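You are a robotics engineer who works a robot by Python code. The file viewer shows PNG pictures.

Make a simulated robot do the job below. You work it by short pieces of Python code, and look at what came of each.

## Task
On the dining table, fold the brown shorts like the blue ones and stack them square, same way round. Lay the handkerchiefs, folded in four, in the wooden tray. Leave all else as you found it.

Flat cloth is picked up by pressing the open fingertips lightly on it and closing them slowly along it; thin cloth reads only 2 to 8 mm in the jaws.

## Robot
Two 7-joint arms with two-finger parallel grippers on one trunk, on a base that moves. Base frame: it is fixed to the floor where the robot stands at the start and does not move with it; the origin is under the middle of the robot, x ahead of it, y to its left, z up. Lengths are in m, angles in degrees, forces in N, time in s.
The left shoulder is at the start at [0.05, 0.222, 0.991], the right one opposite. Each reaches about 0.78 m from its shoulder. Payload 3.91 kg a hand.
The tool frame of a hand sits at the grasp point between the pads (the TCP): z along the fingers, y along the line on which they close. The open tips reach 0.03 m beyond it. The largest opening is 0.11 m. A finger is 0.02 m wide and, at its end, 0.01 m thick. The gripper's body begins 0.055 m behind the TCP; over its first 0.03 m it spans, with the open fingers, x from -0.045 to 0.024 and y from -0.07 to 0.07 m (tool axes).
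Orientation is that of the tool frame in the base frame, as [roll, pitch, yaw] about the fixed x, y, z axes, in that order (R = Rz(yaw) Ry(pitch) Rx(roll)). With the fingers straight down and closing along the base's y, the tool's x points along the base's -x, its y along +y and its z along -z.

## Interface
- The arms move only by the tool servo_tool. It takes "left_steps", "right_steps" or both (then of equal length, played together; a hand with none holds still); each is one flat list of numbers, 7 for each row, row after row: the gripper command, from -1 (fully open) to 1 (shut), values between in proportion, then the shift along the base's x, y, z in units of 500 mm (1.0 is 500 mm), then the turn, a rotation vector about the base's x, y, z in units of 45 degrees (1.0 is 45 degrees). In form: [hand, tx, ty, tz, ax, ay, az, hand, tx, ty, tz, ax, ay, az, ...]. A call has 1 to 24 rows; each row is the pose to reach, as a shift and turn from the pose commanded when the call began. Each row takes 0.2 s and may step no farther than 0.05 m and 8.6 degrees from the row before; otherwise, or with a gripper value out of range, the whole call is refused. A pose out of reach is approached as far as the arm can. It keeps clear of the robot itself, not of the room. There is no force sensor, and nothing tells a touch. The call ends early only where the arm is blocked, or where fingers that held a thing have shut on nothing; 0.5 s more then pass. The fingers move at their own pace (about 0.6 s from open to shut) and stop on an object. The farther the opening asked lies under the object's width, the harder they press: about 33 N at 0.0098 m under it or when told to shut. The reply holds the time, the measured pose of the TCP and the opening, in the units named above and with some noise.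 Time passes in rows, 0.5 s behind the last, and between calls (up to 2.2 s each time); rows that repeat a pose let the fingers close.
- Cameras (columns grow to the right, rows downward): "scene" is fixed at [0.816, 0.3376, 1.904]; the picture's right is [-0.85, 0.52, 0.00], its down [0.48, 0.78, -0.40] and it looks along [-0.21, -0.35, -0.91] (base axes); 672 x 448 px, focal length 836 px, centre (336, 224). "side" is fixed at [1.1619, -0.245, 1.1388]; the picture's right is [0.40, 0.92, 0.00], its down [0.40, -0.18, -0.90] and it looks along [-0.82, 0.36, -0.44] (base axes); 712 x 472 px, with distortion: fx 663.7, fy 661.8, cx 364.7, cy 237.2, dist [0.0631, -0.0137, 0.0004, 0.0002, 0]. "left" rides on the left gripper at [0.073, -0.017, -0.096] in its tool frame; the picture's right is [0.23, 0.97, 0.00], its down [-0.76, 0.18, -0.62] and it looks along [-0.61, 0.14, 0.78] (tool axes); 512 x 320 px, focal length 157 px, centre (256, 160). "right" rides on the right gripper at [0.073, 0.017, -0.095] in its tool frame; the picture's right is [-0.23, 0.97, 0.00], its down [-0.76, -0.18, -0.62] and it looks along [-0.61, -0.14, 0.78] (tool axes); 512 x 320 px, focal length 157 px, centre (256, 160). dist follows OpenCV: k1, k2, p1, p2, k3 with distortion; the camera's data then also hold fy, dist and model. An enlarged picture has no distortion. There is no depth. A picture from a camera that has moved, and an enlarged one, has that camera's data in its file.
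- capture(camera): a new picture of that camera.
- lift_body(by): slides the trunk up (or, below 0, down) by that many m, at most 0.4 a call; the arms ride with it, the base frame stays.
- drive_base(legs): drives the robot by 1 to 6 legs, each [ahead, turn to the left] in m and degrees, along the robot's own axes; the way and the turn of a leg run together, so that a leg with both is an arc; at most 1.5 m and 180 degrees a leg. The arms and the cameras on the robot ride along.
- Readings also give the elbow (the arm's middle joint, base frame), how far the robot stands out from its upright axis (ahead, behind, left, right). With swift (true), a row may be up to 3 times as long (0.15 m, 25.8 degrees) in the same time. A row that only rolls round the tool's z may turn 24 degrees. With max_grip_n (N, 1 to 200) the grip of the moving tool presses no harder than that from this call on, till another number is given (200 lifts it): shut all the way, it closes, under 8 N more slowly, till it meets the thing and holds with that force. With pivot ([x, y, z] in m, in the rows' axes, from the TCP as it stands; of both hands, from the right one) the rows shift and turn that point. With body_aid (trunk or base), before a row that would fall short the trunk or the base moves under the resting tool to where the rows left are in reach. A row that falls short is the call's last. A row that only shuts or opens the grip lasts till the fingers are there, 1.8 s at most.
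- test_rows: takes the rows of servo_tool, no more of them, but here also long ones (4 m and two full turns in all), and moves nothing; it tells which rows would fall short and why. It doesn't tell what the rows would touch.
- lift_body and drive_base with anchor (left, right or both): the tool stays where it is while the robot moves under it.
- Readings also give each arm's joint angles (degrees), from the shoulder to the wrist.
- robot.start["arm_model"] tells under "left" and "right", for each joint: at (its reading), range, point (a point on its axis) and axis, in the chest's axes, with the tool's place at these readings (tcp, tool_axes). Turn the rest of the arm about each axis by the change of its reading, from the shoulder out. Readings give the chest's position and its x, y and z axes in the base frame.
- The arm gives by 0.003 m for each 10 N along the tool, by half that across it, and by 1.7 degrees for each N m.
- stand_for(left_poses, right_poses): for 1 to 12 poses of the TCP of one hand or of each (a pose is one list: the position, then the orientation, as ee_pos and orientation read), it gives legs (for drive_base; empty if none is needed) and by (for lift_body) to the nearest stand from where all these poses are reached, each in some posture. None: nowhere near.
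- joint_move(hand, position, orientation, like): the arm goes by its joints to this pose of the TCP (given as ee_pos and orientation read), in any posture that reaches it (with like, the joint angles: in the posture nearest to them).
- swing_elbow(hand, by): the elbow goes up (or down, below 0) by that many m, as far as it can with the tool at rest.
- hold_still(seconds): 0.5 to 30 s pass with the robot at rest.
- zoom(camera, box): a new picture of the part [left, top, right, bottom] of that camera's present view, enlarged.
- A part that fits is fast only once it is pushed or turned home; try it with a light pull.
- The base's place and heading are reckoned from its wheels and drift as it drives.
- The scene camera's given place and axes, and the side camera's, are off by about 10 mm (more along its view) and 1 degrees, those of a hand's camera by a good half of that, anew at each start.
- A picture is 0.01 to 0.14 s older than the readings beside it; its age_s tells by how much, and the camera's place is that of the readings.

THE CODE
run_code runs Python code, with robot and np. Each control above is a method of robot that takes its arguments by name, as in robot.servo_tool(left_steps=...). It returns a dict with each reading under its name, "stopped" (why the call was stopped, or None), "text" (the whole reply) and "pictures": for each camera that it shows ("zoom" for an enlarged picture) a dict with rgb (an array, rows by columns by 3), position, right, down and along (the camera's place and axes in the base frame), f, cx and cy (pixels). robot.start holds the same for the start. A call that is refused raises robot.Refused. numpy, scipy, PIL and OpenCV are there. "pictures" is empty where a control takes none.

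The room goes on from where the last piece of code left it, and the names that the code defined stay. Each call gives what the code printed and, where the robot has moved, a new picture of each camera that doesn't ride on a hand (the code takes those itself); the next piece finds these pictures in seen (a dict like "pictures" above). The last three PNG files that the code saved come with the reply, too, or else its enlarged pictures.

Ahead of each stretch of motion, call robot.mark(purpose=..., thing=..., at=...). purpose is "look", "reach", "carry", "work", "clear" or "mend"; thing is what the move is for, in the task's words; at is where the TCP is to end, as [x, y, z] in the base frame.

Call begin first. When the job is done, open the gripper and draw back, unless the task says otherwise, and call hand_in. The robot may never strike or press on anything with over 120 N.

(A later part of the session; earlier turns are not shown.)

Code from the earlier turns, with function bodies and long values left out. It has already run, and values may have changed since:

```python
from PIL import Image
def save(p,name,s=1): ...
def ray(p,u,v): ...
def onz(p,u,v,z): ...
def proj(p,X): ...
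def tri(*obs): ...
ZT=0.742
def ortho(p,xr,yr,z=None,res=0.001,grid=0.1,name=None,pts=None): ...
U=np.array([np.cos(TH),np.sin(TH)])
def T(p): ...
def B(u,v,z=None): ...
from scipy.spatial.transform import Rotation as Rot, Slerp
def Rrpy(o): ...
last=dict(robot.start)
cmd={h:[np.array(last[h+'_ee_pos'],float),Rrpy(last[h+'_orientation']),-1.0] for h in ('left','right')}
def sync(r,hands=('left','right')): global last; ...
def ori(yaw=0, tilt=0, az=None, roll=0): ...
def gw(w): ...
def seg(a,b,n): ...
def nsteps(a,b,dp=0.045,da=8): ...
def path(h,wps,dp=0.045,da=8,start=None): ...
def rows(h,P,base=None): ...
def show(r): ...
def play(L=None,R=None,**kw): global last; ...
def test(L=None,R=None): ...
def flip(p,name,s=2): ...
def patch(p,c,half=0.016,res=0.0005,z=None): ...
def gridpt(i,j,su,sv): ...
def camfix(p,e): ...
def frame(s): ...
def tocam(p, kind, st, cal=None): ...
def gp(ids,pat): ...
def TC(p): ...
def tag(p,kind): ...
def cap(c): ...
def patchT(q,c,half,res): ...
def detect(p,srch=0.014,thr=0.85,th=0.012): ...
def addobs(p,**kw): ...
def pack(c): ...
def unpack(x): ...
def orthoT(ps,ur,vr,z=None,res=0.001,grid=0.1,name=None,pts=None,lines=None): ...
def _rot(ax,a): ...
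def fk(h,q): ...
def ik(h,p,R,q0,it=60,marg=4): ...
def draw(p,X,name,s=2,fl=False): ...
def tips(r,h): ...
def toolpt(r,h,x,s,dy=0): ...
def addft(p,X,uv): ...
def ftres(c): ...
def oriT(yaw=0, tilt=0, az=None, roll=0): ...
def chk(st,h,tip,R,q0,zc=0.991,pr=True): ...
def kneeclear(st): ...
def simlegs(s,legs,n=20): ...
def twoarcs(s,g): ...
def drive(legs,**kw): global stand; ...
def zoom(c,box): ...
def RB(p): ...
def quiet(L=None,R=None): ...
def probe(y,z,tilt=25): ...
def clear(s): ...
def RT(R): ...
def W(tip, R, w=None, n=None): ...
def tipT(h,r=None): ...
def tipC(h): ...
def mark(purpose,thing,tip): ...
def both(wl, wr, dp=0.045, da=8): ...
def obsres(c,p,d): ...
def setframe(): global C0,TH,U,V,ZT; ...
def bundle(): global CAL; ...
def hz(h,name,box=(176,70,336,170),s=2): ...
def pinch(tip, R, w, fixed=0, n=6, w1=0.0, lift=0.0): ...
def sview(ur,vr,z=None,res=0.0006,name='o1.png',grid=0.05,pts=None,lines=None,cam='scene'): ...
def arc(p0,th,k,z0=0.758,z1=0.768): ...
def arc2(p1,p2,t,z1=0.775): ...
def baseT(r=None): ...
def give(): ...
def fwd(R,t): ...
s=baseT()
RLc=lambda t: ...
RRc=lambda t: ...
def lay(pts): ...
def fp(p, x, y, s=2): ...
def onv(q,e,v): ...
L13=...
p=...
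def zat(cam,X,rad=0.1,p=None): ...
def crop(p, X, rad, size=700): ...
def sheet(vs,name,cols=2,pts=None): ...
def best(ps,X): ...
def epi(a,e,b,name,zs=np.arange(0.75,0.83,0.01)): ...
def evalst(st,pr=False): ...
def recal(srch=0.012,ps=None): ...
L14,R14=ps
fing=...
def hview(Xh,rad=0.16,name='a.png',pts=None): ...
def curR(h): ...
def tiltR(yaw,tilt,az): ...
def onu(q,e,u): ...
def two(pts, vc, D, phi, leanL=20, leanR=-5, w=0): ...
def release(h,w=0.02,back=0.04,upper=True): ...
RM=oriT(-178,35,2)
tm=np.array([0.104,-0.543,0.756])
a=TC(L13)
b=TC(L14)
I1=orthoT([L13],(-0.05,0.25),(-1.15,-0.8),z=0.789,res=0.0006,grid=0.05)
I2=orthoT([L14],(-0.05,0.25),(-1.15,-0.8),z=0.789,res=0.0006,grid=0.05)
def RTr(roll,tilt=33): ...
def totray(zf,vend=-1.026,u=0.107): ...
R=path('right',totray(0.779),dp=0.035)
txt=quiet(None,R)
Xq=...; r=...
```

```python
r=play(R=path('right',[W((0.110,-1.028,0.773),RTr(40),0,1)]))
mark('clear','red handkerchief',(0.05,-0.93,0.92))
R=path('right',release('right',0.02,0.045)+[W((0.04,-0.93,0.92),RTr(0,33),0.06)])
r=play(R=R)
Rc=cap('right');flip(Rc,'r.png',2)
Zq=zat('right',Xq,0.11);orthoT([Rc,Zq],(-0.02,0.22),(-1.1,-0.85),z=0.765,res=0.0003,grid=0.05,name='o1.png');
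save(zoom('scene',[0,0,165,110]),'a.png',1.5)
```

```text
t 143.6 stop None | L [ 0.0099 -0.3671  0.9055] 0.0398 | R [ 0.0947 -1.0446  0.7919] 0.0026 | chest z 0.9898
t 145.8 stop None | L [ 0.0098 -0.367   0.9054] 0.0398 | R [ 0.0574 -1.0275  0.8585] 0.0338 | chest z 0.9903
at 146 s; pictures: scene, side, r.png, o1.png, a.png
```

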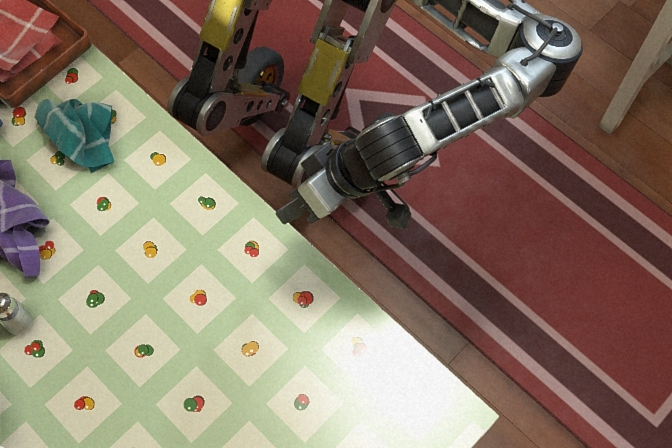

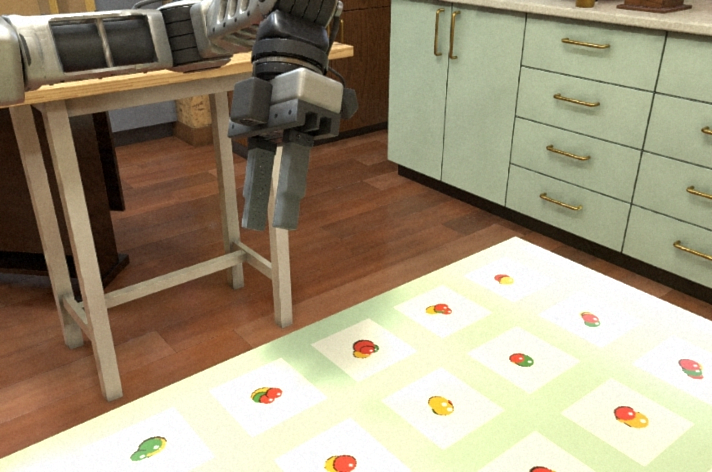

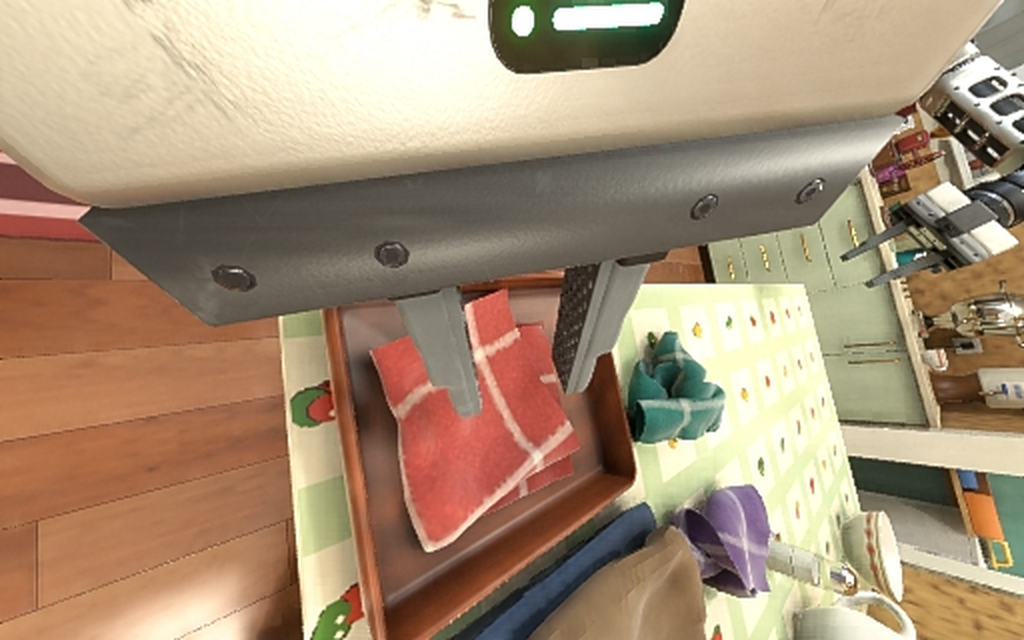

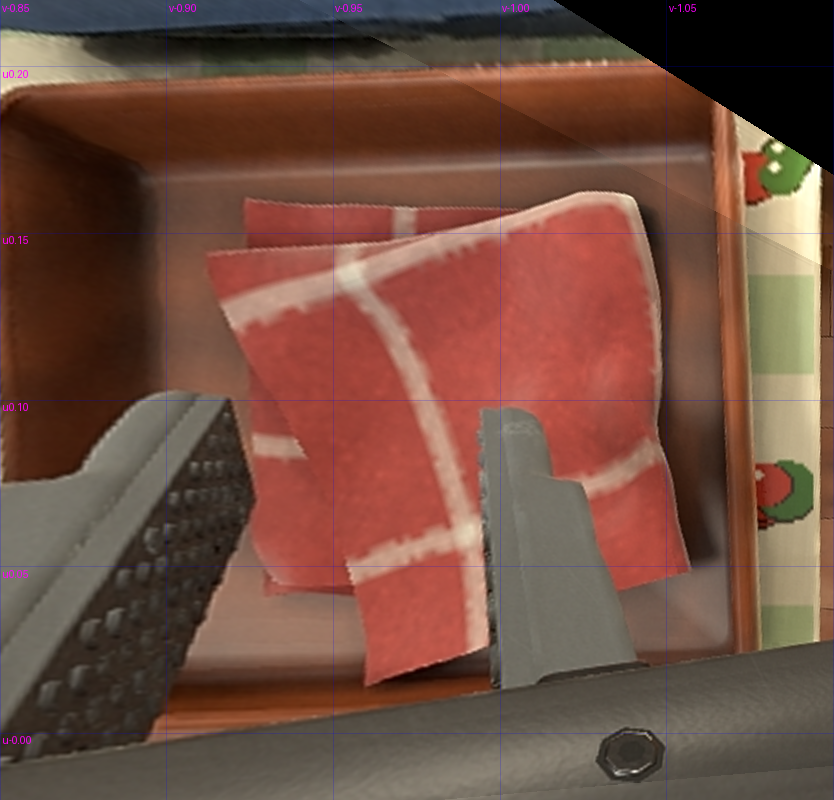

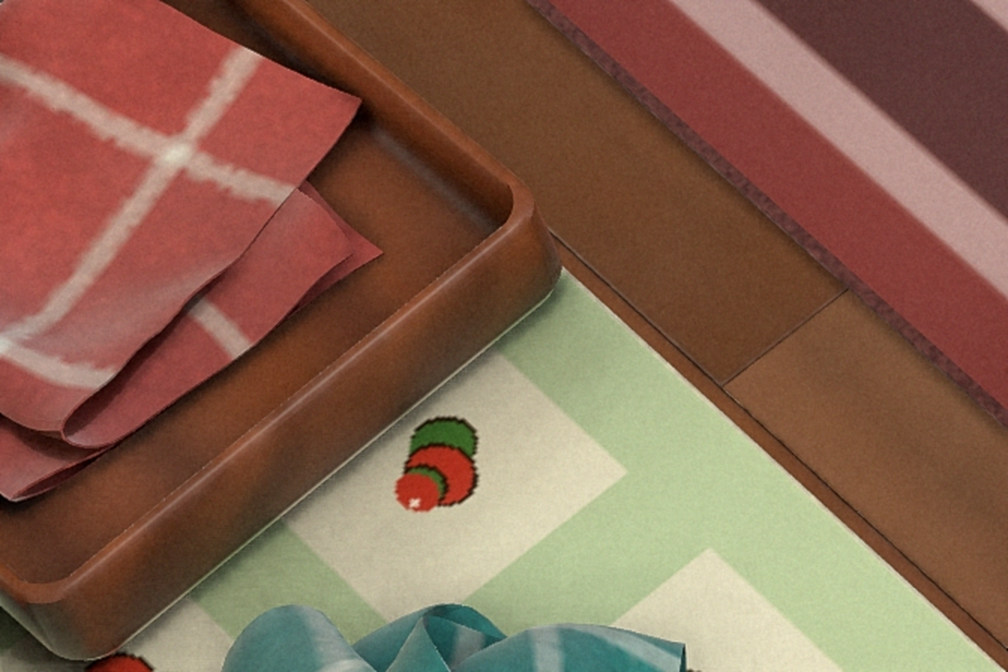

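```python
print(last['text'])
sync(last,['right']);cmd['right'][2]=gw(0.034)
_play=play
def play(L=None,R=None,**kw):
    global last
    n=max(len(L or []),len(R or []))
    if L: L=L+[L[-1]]*(n-len(L))
    if R: R=R+[R[-1]]*(n-len(R))
    k=int(np.ceil(n/24)); m=int(np.ceil(n/k))
    for i in range(0,n,m):
        a={}
        if L:a['left_steps']=rows('left',L[i:i+m])
        if R:a['right_steps']=rows('right',R[i:i+m])
        r=robot.servo_tool(**a,**kw);last=r;bad=bool(r['stopped'])
        for h,x in(('left',L),('right',R)):
            if x:
                cmd[h]=list(x[i:i+m][-1])
                if np.linalg.norm(cmd[h][0]-r[h+'_ee_pos'])>0.008:bad=True
        if bad:
            print('SHORT/STOP',r['text'][-500:]);sync(r,[h for h,x in (('left',L),('right',R)) if x]);break
    show(r);return r
Xq2=(0.07,-0.95,0.77)
Vq=[crop(zoom('scene',[0,0,135,90]),Xq2,0.1),crop(zat('right',Xq2,0.1),Xq2,0.1)];sheet(Vq,'a.png')
```

```text
time: 145.8
left_ee_pos: [0.6373, -0.1045, 0.9054]
left_orientation: [157.7, 25.2, 100.6]
left_width: 0.0398
left_joint angles: [75.7, 83.4, -60.3, 104.7, 113.9, -80.0, -79.1]
left_elbow: [0.279, -0.092, 0.987]
right_ee_pos: [0.8564, -0.7294, 0.8585]
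right_orientation: [-146.2, -29.6, -0.1]
right_width: 0.0338
right_joint angles: [89.2, 113.0, -87.8, 143.9, -93.0, 47.0, 50.7]
right_elbow: [0.609, -1.069, 0.992]
right hand out of reach, approached as far as the arm can: row 8 (row 8: joint 4 at its end (1 is at the shoulder); short by 0.011 m and 2.0 degrees)
right joints allow a turn about the tool's z of: [120.0, -220.0]
trunk travel left (down, up): [-0.232, 0.25]
robot x, y, heading: [0.4255, -0.5994, 27.0]
stands out: [0.46, 0.29, 0.58, 0.56]
chest position: [0.4218, -0.598, 0.9903]
chest axes: [[0.8906, 0.4548, 0.0], [-0.4548, 0.8906, 0.0], [0.0, 0.0, 1.0]]
at 146 s; pictures: a.png
```

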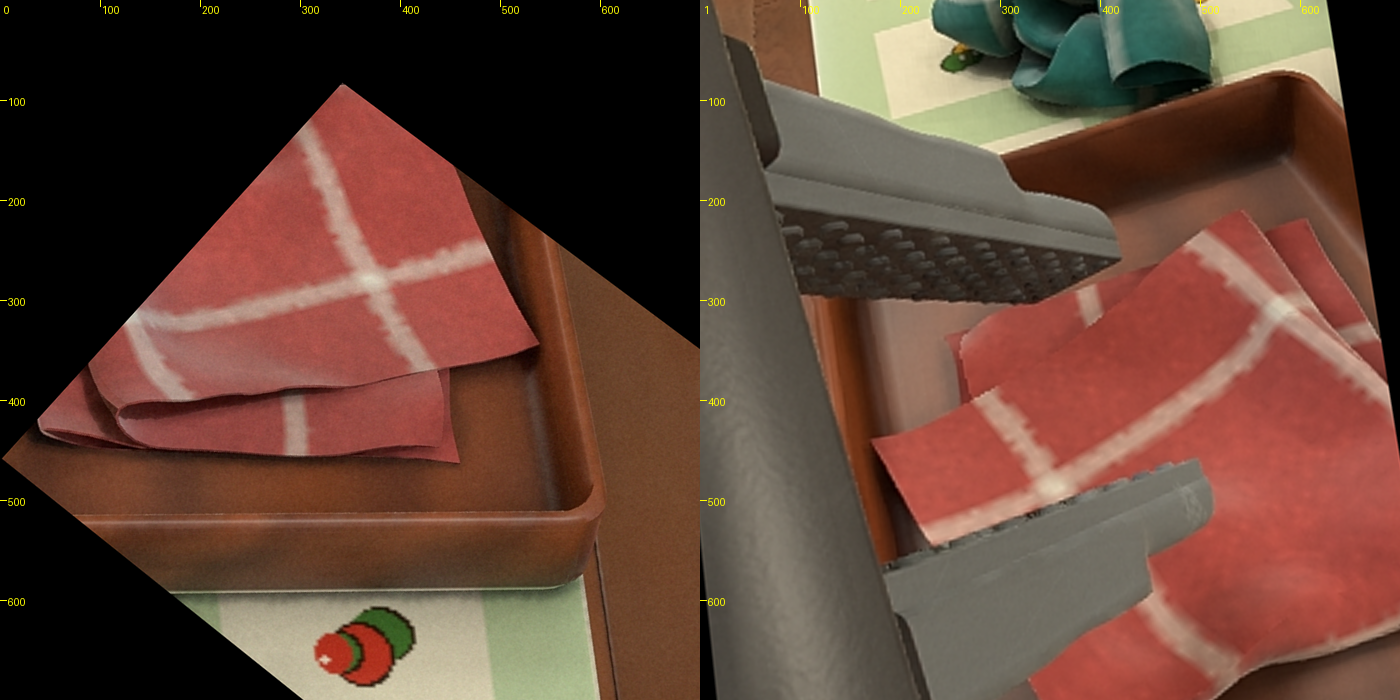

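```python
import inspect
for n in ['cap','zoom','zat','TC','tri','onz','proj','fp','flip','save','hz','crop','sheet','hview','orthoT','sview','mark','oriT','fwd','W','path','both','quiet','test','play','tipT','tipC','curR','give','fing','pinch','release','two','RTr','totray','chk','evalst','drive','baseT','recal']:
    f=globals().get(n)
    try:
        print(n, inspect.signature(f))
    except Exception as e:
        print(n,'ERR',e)
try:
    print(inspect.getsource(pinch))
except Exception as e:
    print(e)
s=cap('scene'); save(s['rgb'] if isinstance(s,dict) else s,'a.png')
```

```text
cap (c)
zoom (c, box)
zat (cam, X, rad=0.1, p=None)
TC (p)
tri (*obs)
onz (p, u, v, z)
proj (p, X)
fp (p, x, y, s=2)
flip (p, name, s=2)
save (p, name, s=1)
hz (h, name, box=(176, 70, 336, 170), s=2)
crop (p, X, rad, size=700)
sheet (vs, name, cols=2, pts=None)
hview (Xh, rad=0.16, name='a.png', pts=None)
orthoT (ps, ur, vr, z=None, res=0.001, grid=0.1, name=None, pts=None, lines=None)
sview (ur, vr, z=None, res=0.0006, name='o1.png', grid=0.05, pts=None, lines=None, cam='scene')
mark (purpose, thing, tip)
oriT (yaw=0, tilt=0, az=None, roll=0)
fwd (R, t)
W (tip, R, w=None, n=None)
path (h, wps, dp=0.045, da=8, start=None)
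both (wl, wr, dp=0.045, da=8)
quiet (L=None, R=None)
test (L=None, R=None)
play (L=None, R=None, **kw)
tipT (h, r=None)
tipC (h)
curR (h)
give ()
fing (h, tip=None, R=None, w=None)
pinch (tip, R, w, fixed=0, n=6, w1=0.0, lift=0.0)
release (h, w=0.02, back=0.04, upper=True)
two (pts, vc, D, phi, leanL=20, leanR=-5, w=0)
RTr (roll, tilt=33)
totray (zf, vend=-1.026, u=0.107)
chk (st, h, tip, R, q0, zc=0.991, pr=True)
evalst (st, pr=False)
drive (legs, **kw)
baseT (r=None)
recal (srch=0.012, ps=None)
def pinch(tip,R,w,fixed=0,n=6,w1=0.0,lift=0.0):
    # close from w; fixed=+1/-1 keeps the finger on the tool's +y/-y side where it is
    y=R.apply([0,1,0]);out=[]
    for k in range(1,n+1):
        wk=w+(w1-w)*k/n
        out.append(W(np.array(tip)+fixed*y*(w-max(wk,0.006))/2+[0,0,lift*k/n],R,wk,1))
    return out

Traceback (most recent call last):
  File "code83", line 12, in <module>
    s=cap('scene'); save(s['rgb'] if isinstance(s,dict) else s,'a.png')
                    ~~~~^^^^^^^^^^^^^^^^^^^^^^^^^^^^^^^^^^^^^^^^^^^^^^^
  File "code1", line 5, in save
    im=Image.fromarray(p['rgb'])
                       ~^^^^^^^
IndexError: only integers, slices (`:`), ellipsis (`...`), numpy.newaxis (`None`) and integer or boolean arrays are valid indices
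at 146 s; pictures: none, as the robot has not moved
```

```python
save(cap('scene'),'a.png',2); save(cap('side'),'b.png',2)
```

```text
at 146 s; pictures: a.png, b.png
```

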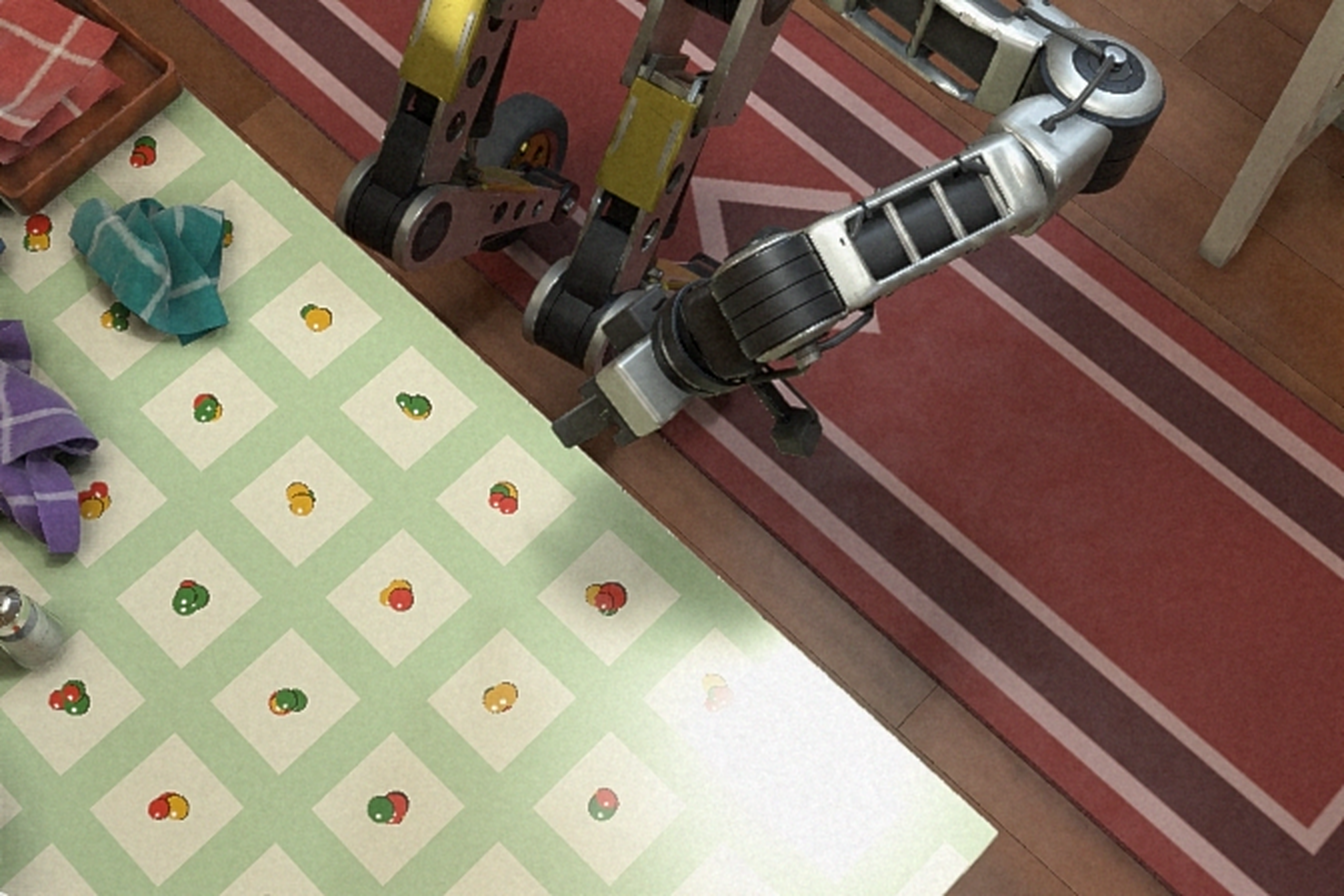

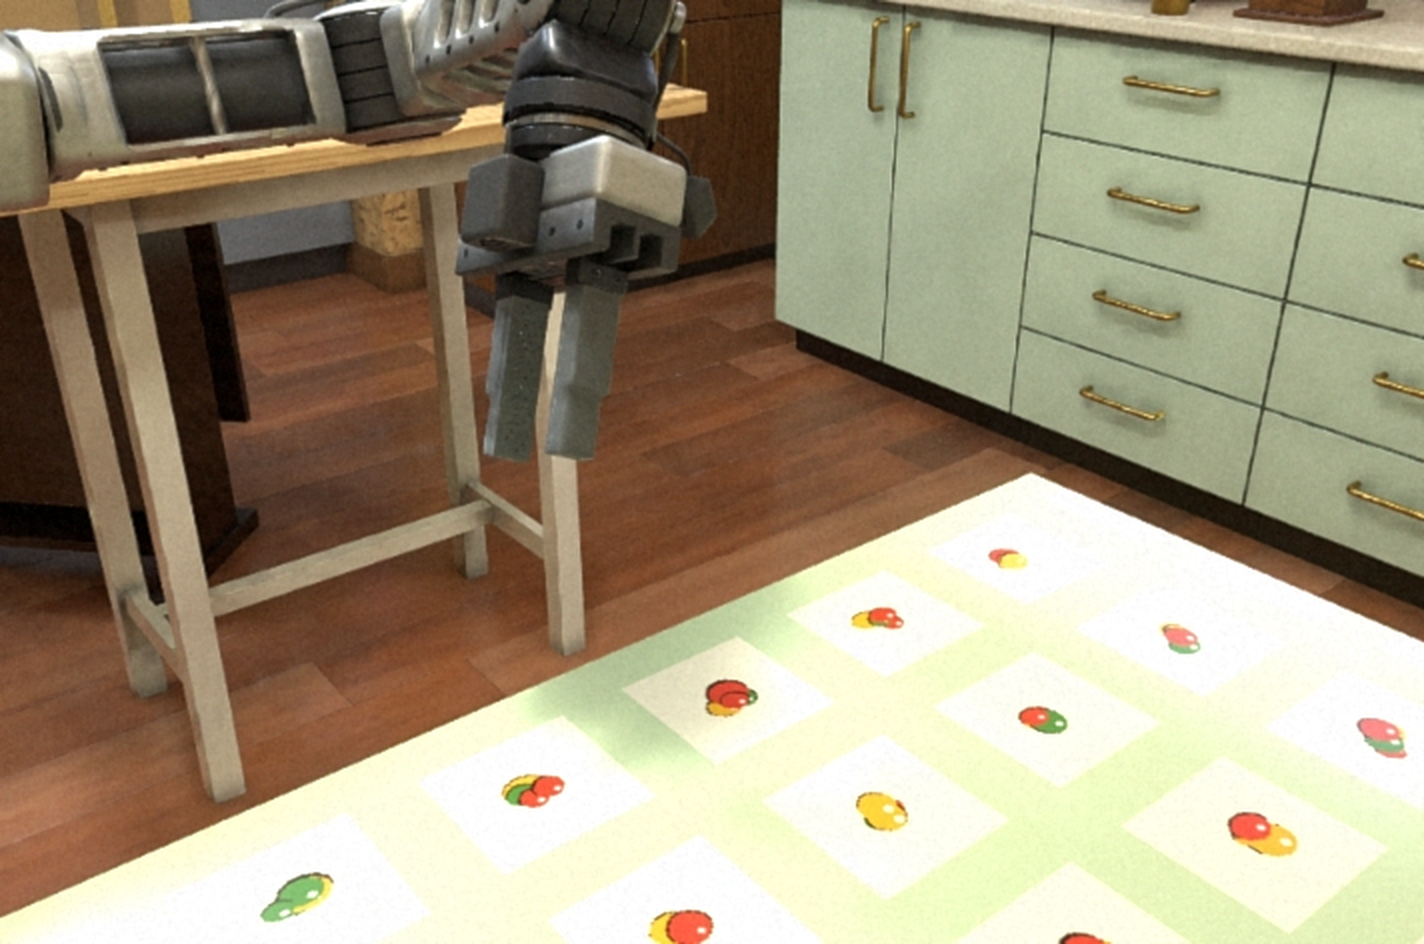

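```python
Xr=np.array([0.09,-0.975,0.775])
V=[crop(zat('scene',Xr,0.11),Xr,0.11),crop(zat('right',Xr,0.11),Xr,0.11)]
sheet(V,'a.png')
flip(cap('right'),'b.png',2)
print(tri((Vq[0],539,345),(Vq[1],171,439)));print(tri((Vq[0],459,462),(Vq[1],245,338)));print(tri((Vq[0],38,426),(Vq[1],607,219)));print(tri((Vq[0],118,412),(Vq[1],543,211)))
sheet(Vq,'c.png')
```

```text
(array([ 0.0138, -0.9584,  0.7646]), [0.0007655654336590865, 0.0007655654336590663])
(array([ 0.0394, -0.9215,  0.7558]), [0.0006478605637678187, 0.0006478605637678607])
(array([ 0.1604, -0.9234,  0.7646]), [0.00024064853971962342, 0.00024064853971957986])
(array([ 0.1392, -0.9216,  0.7741]), [0.0004250898346368677, 0.00042508983463688925])
at 146 s; pictures: a.png, b.png, c.png
```

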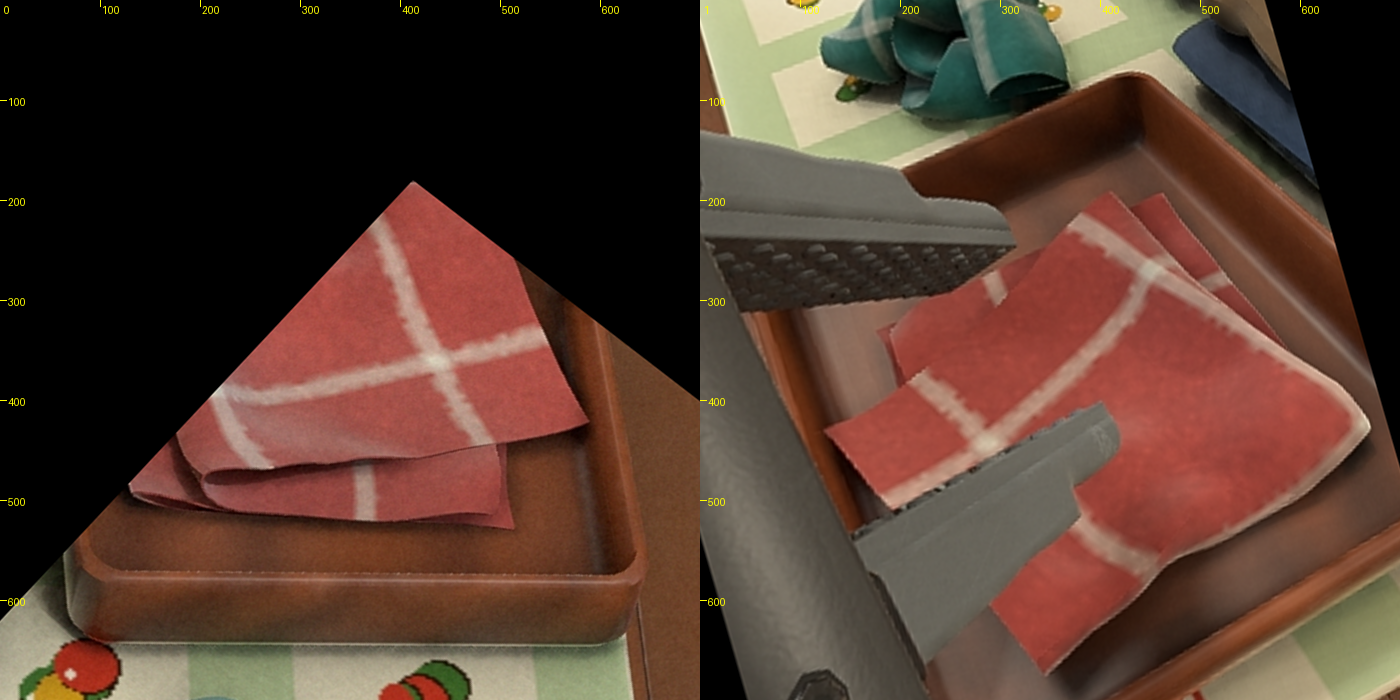

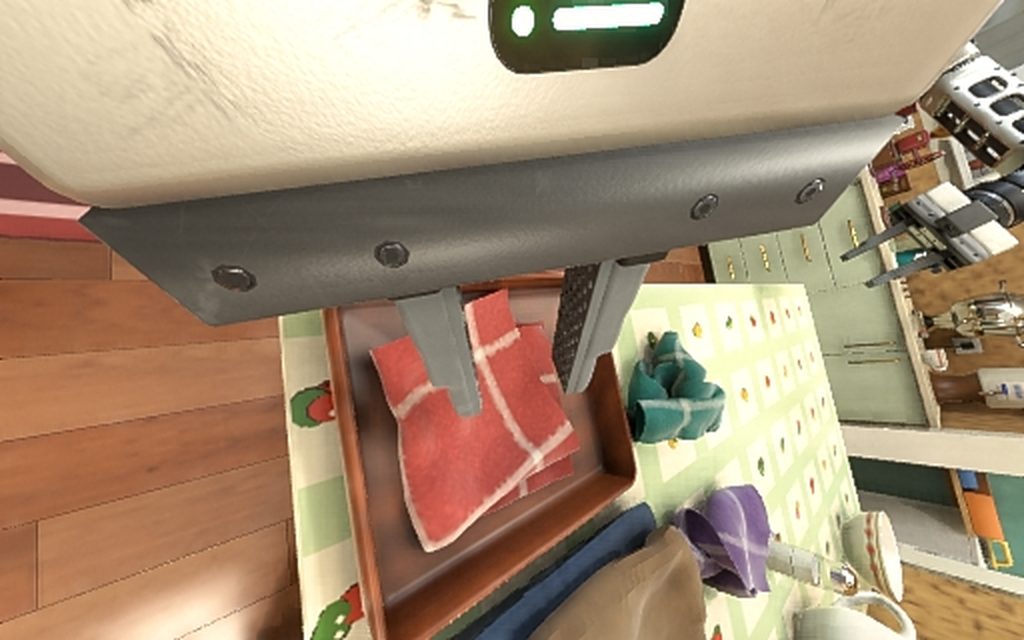

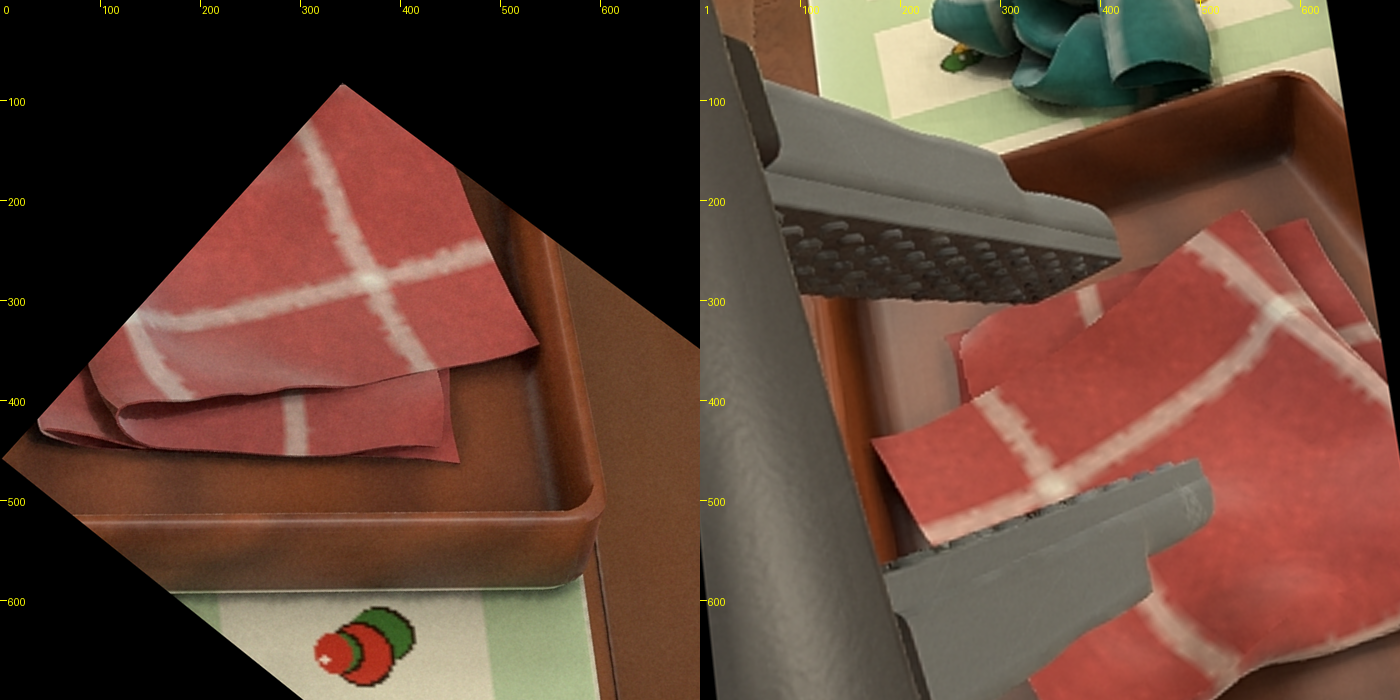

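```python
Xr=np.array([0.06,-0.96,0.775])
V=[crop(zat('scene',Xr,0.07),Xr,0.07),crop(zat('right',Xr,0.07),Xr,0.07),crop(zat('left',Xr,0.1),Xr,0.1)]
sheet(V,'a.png')
for v in V: print(v['position'])
print(last['right_joints'] if 'right_joints' in last else last.keys())
```

```text
[0.3213 0.0002 1.9131]
[ 0.0601 -1.0953  0.9483]
[-0.0349 -0.2655  0.954 ]
dict_keys(['stopped', 'text', 'time', 'left_ee_pos', 'left_orientation', 'left_width', 'left_joint angles', 'left_elbow', 'right_ee_pos', 'right_orientation', 'right_width', 'right_joint angles', 'right_elbow', 'right hand out of reach, approached as far as the arm can', "right joints allow a turn about the tool's z of", 'trunk travel left (down, up)', 'robot x, y, heading', 'stands out', 'chest position', 'chest axes', 'pictures'])
at 146 s; pictures: a.png
```

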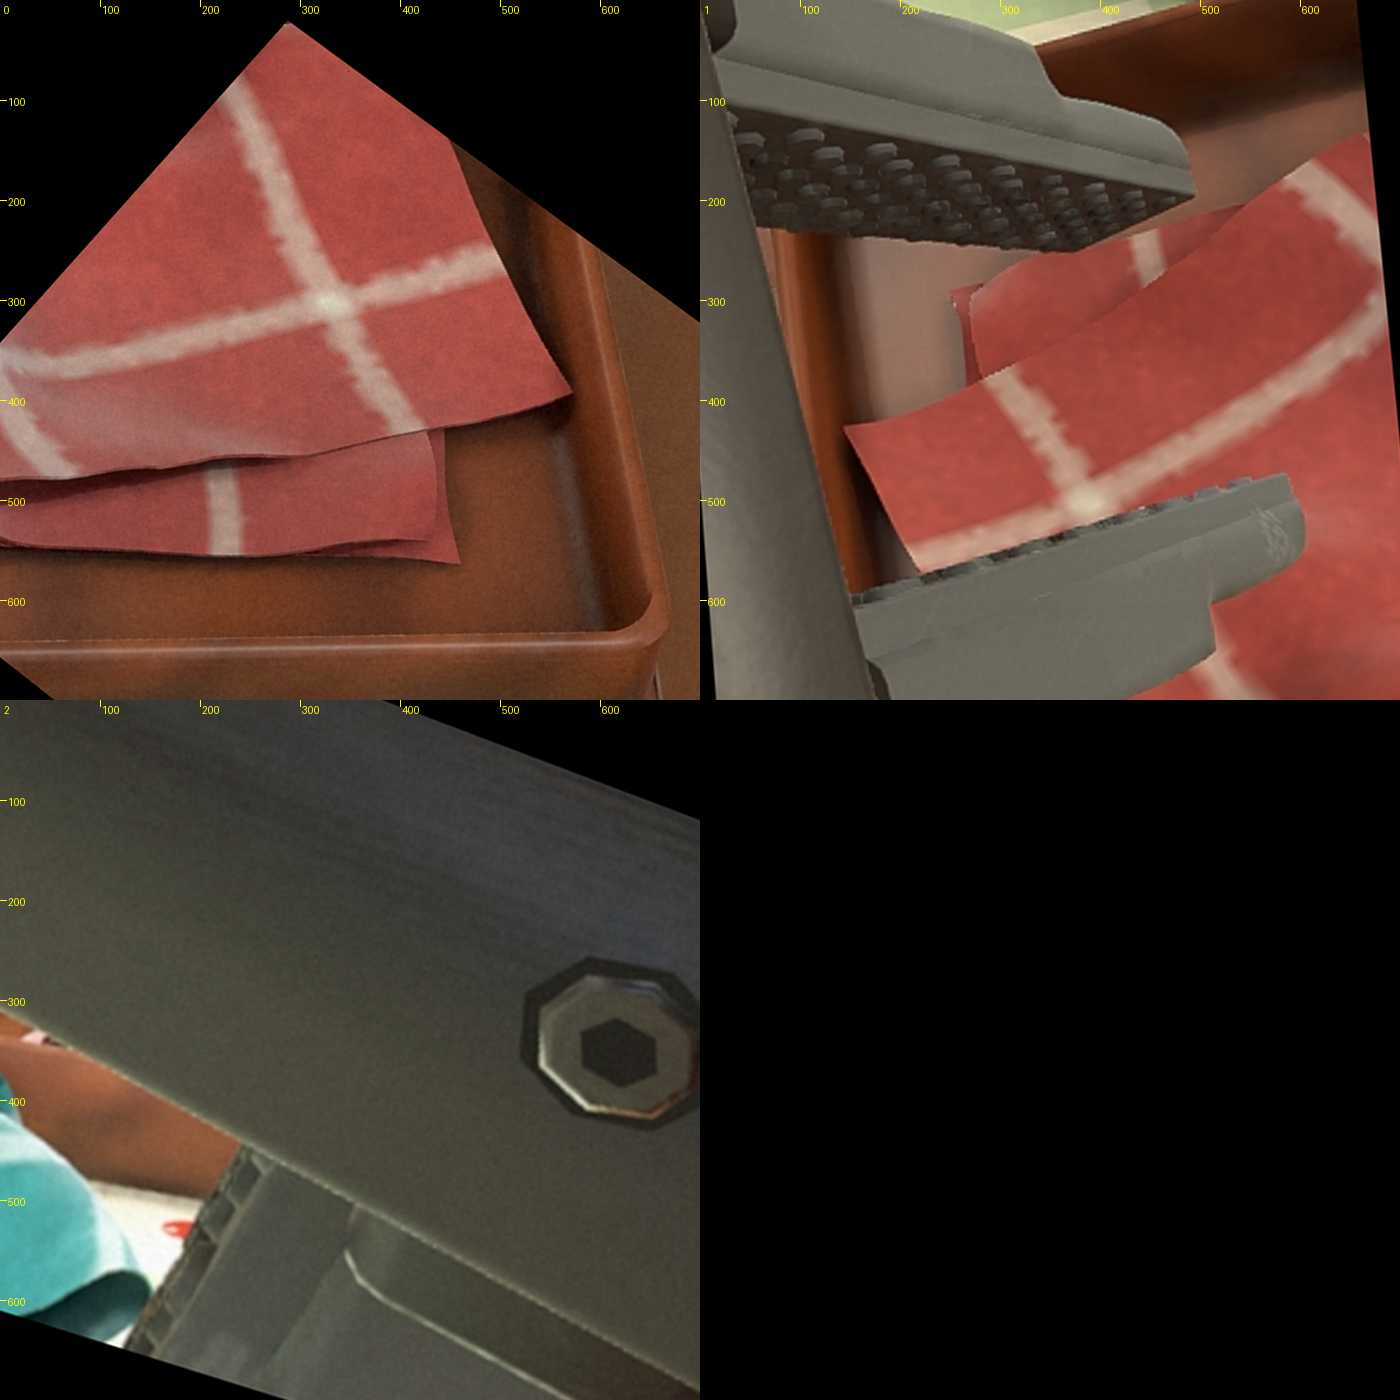

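```python
for nm,a,b in [('B2 corner',(573,393),(143,426)),('B2 stripe end',(405,435),(300,372)),('cross',(330,303),(386,500)),('A2 stripe',(228,555),(443,230)),('B1 corner',(461,563),(250,290)),('tube stripe',(60,478),(590,165))]:
    print(nm,tri((V[0],*a),(V[1],*b)))
print('B2 near-edge stripe',onz(V[0],502,258,0.764))
print('rim front',onz(V[0],625,420,0.784),onz(V[0],590,260,0.784),'inner', onz(V[0],608,420,0.784),'wall base',onz(V[0],577,470,0.756),onz(V[0],535,250,0.756))
print('rim right cam',onz(V[1],105,300,0.784),onz(V[1],140,550,0.784),'wall base',onz(V[1],140,260,0.756),onz(V[1],155,400,0.756))
print(last['right_joint angles'],last['left_joint angles'],baseT())
p=cap('right');orthoT([p,zat('right',[0.09,-0.98,0.77],0.13)],(-0.02,0.22),(-1.11,-0.85),z=0.768,res=0.0003,grid=0.02,name='a.png')
```

```text
B2 corner (array([ 0.0136, -0.9585,  0.7648]), [0.0007501966570062672, 0.0007501966570062872])
B2 stripe end (array([ 0.0479, -0.9507,  0.7599]), [0.0004955546839974513, 0.0004955546839974209])
cross (array([ 0.0596, -0.986 ,  0.759 ]), [0.0003118150850077453, 0.00031181508500774255])
A2 stripe (array([ 0.0869, -0.9196,  0.7594]), [0.0009002524573580048, 0.0009002524573580777])
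B1 corner (array([ 0.0395, -0.9208,  0.7565]), [0.000993308026377624, 0.0009933080263776525])
tube stripe (array([ 0.1208, -0.9256,  0.7748]), [5.5815804267041326e-05, 5.581580426720319e-05])
B2 near-edge stripe [ 0.0234 -0.9949  0.764 ]
rim front [ 0.0082 -0.936   0.784 ] [ 0.0105 -0.9777  0.784 ] inner [ 0.0117 -0.9359  0.784 ] wall base [ 0.012  -0.9458  0.756 ] [ 0.0141 -1.0043  0.756 ]
rim right cam [ 0.0136 -0.9393  0.784 ] [ 0.0168 -0.9986  0.784 ] wall base [ 0.015  -0.9024  0.756 ] [ 0.0154 -0.9459  0.756 ]
Traceback (most recent call last):
  File "code87", line 6, in <module>
    print(last['right_joint angles'],last['left_joint angles'],baseT())
                                                               ~~~~~^^
  File "code40", line 3, in baseT
    r=r or last;t=T(r['chest position']);return np.array([t[0],t[1],r['robot x, y, heading'][2]-np.degrees(TH)])
                  ~^^^^^^^^^^^^^^^^^^^^^
  File "code4", line 5, in T
    p=np.array(p,float); d=p[:2]-C0; return np.array([d@U,d@V]+list(p[2:]))
                                                          ~^~
ValueError: matmul: Input operand 1 has a mismatch in its core dimension 0, with gufunc signature (n?,k),(k,m?)->(n?,m?) (size 3 is different from 2)
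at 146 s; pictures: none, as the robot has not moved
```

```python
print(last['text'])
print({k:v for k,v in last.items() if k not in('text','pictures')})
p=cap('right');orthoT([p,zat('right',[0.09,-0.98,0.77],0.13)],(-0.02,0.22),(-1.11,-0.85),z=0.763,res=0.0003,grid=0.02,name='a.png')
```

```text
time: 145.8
left_ee_pos: [0.6373, -0.1045, 0.9054]
left_orientation: [157.7, 25.2, 100.6]
left_width: 0.0398
left_joint angles: [75.7, 83.4, -60.3, 104.7, 113.9, -80.0, -79.1]
left_elbow: [0.279, -0.092, 0.987]
right_ee_pos: [0.8564, -0.7294, 0.8585]
right_orientation: [-146.2, -29.6, -0.1]
right_width: 0.0338
right_joint angles: [89.2, 113.0, -87.8, 143.9, -93.0, 47.0, 50.7]
right_elbow: [0.609, -1.069, 0.992]
right hand out of reach, approached as far as the arm can: row 8 (row 8: joint 4 at its end (1 is at the shoulder); short by 0.011 m and 2.0 degrees)
right joints allow a turn about the tool's z of: [120.0, -220.0]
trunk travel left (down, up): [-0.232, 0.25]
robot x, y, heading: [0.4255, -0.5994, 27.0]
stands out: [0.46, 0.29, 0.58, 0.56]
chest position: [0.4218, -0.598, 0.9903]
chest axes: [[0.8906, 0.4548, 0.0], [-0.4548, 0.8906, 0.0], [0.0, 0.0, 1.0]]
{'stopped': None, 'time': 145.8, 'left_ee_pos': [0.6373, -0.1045, 0.9054], 'left_orientation': [157.7, 25.2, 100.6], 'left_width': 0.0398, 'left_joint angles': [75.7, 83.4, -60.3, 104.7, 113.9, -80.0, -79.1], 'left_elbow': [0.279, -0.092, 0.987], 'right_ee_pos': [0.8564, -0.7294, 0.8585], 'right_orientation': [-146.2, -29.6, -0.1], 'right_width': 0.0338, 'right_joint angles': [89.2, 113.0, -87.8, 143.9, -93.0, 47.0, 50.7], 'right_elbow': [0.609, -1.069, 0.992], 'right hand out of reach, approached as far as the arm can': 'row 8 (row 8: joint 4 at its end (1 is at the shoulder); short by 0.011 m and 2.0 degrees)', "right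 joints allow a turn about the tool's z of": [120.0, -220.0], 'trunk travel left (down, up)': [-0.232, 0.25], 'robot x, y, heading': [0.4255, -0.5994, 27.0], 'stands out': [0.46, 0.29, 0.58, 0.56], 'chest position': [0.4218, -0.598, 0.9903], 'chest axes': [[0.8906, 0.4548, 0.0], [-0.4548, 0.8906, 0.0], [0.0, 0.0, 1.0]]}
at 146 s; pictures: a.png
```

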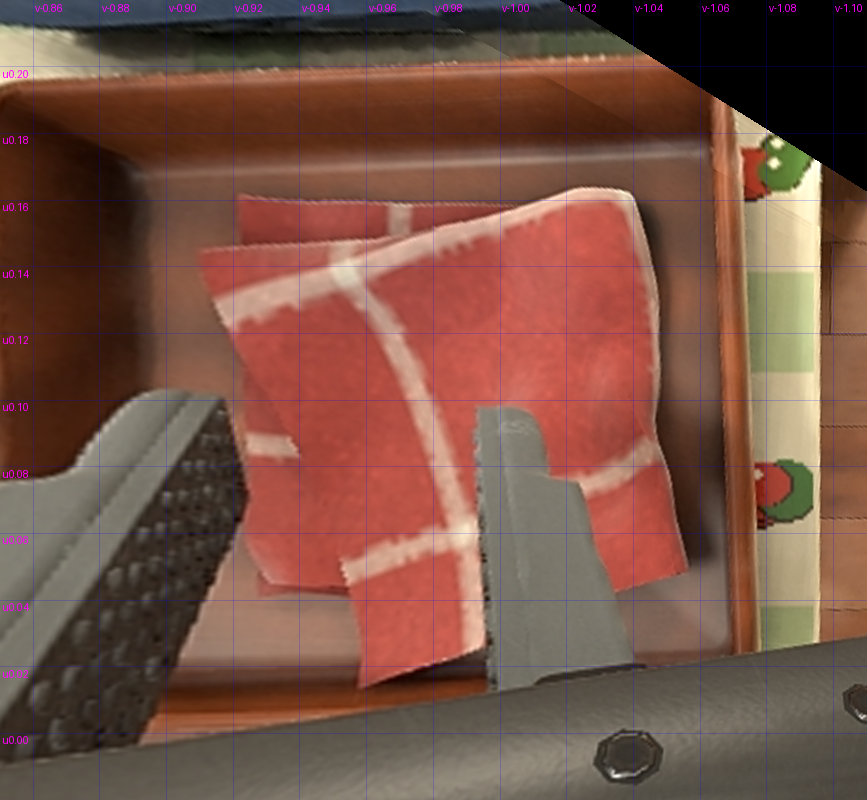

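```python
Vr=V; V=np.array([-U[1],U[0]])
print(baseT(),tipT('right'),tipT('left'))
az=-24.0
cd=np.array([-np.sin(np.radians(az)),np.cos(np.radians(az)),0]);fd=np.array([np.cos(np.radians(az)),np.sin(np.radians(az)),0])
Rf=Rot.from_rotvec(fd*np.radians(0.7))*oriT(-180+az,10,az)
print(Rf.as_matrix().round(3))
w0=0.064
Hc=np.array([0.060,-0.927,0.0])   # holder contact (near edge, mid thickness)
c0=Hc-cd*(w0/2+0.005)+fd*0.01
print('centre',c0,'dragger contact',Hc-cd*(w0+0.01))
tip0=c0+[0,0,0.80]
P=path('right',[W(tip0,Rf,w0),W(c0+[0,0,0.758],Rf,w0)])
print(len(P),quiet(R=P))
print(fing('right',c0+[0,0,0.758],Rf,w0))
```

```text
[-0.3275 -0.7868 11.8006] [ 0.0737 -1.0147  0.8368] [ 0.0202 -0.3797  0.8803]
[[ 0.899 -0.407  0.164]
 [-0.402 -0.913 -0.06 ]
 [ 0.174 -0.012 -0.985]]
centre [ 0.0541 -0.9649  0.    ] dragger contact [ 0.0299 -0.9946  0.    ]
7 right hand would fall short: row 1, 2, 3 (row 1: joint 4 at its end (1 is at the shoulder); short by 0.01 m and 5.0 degrees; another posture of the arm reaches the last pose; with body_aid the robot looks for a place from which the rows are in reach)
[[ 0.0581 -0.9316  0.7567]
 [ 0.0761 -0.9397  0.7601]
 [ 0.0321 -0.9901  0.7559]
 [ 0.0501 -0.9981  0.7593]]
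at 146 s; pictures: scene, side
```

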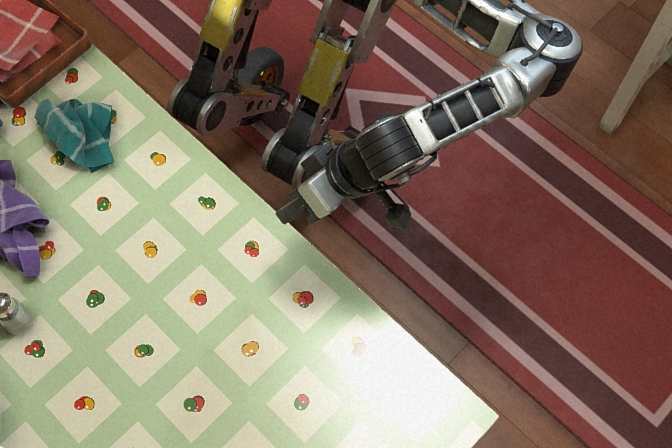

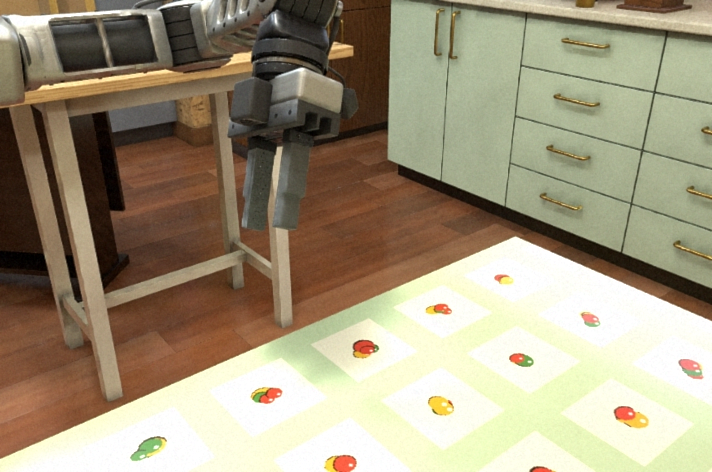

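```python
for mid in [W((0.07,-1.0,0.825),oriT(-187,15,-5,20),0.05),W((0.07,-0.99,0.825),oriT(-190,12,-10,15),0.055)]:
    P=path('right',[mid,W(tip0,Rf,w0),W(c0+[0,0,0.758],Rf,w0)])
    print(len(P),quiet(R=P))
st=baseT();q=np.array(last['right_joint angles'])
q,_,_=chk(st,'right',tip0,Rf,q);q,_,_=chk(st,'right',c0+[0,0,0.758],Rf,q)
```

```text
8 every row is in reach
8 every row is in reach
right [ 0.0541 -0.9649  0.8   ] err 0.0000 [ 87.  68. -80. 136. -96.  97. 103.] elbow [-0.05 -1.23  0.99] wrist [ 0.02 -0.95  1.02] ext 0.256
right [ 0.0541 -0.9649  0.758 ] err 0.0000 [  81.   68.  -84.  136. -104.   92.  103.] elbow [-0.05 -1.23  0.97] wrist [ 0.02 -0.95  0.97] ext 0.255
at 146 s; pictures: scene, side
```

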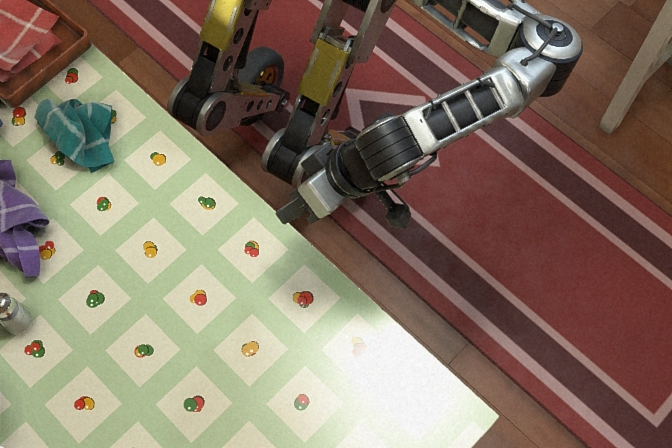

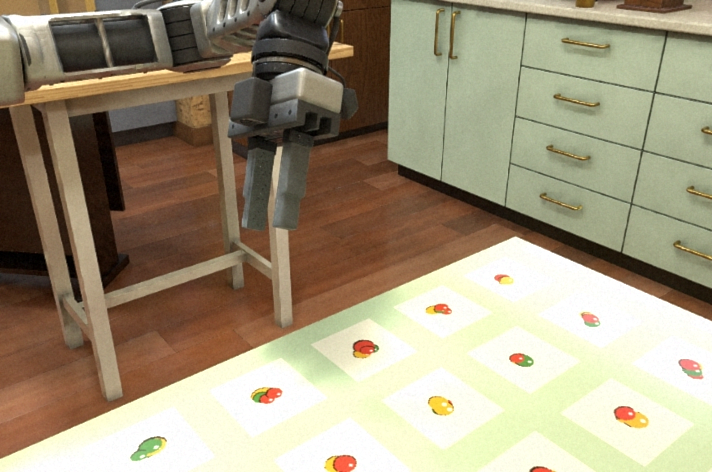

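```python
mark('mend','red handkerchief',c0+[0,0,0.758])
mid=W((0.07,-0.995,0.825),oriT(-188,14,-7,18),0.055)
play(R=path('right',[mid,W(c0+[0.002,0,0.79],Rf,w0),W(c0+[0,0,0.772],Rf,w0,2)]))
give()
Xr=np.array([0.06,-0.965,0.765])
Vw=[crop(zat('scene',Xr,0.08),Xr,0.08),crop(zat('right',Xr,0.08),Xr,0.08)]
F=fing('right');F2=F.copy();F2[:,2]=0.757
sheet(Vw,'a.png',pts=np.vstack([F,F2]))
p=cap('right');orthoT([p,zat('right',[0.09,-0.98,0.77],0.13)],(-0.02,0.22),(-1.11,-0.85),z=0.760,res=0.0003,grid=0.02,name='b.png')
```

```text
t 147.8 stop None | L [ 0.0098 -0.367   0.9055] 0.0398 | R [ 0.0491 -0.9632  0.8019] 0.0637 | chest z 0.9906
left [ 0.0202 -0.3798  0.8804] [0.2189 0.2183 0.406 ] [-0.17 -0.21 -0.06]
right [ 0.054  -0.965   0.7724] [-0.0834 -0.1201  0.358 ] [-0.01  0.    0.02]
at 148 s; pictures: scene, side, a.png, b.png
```

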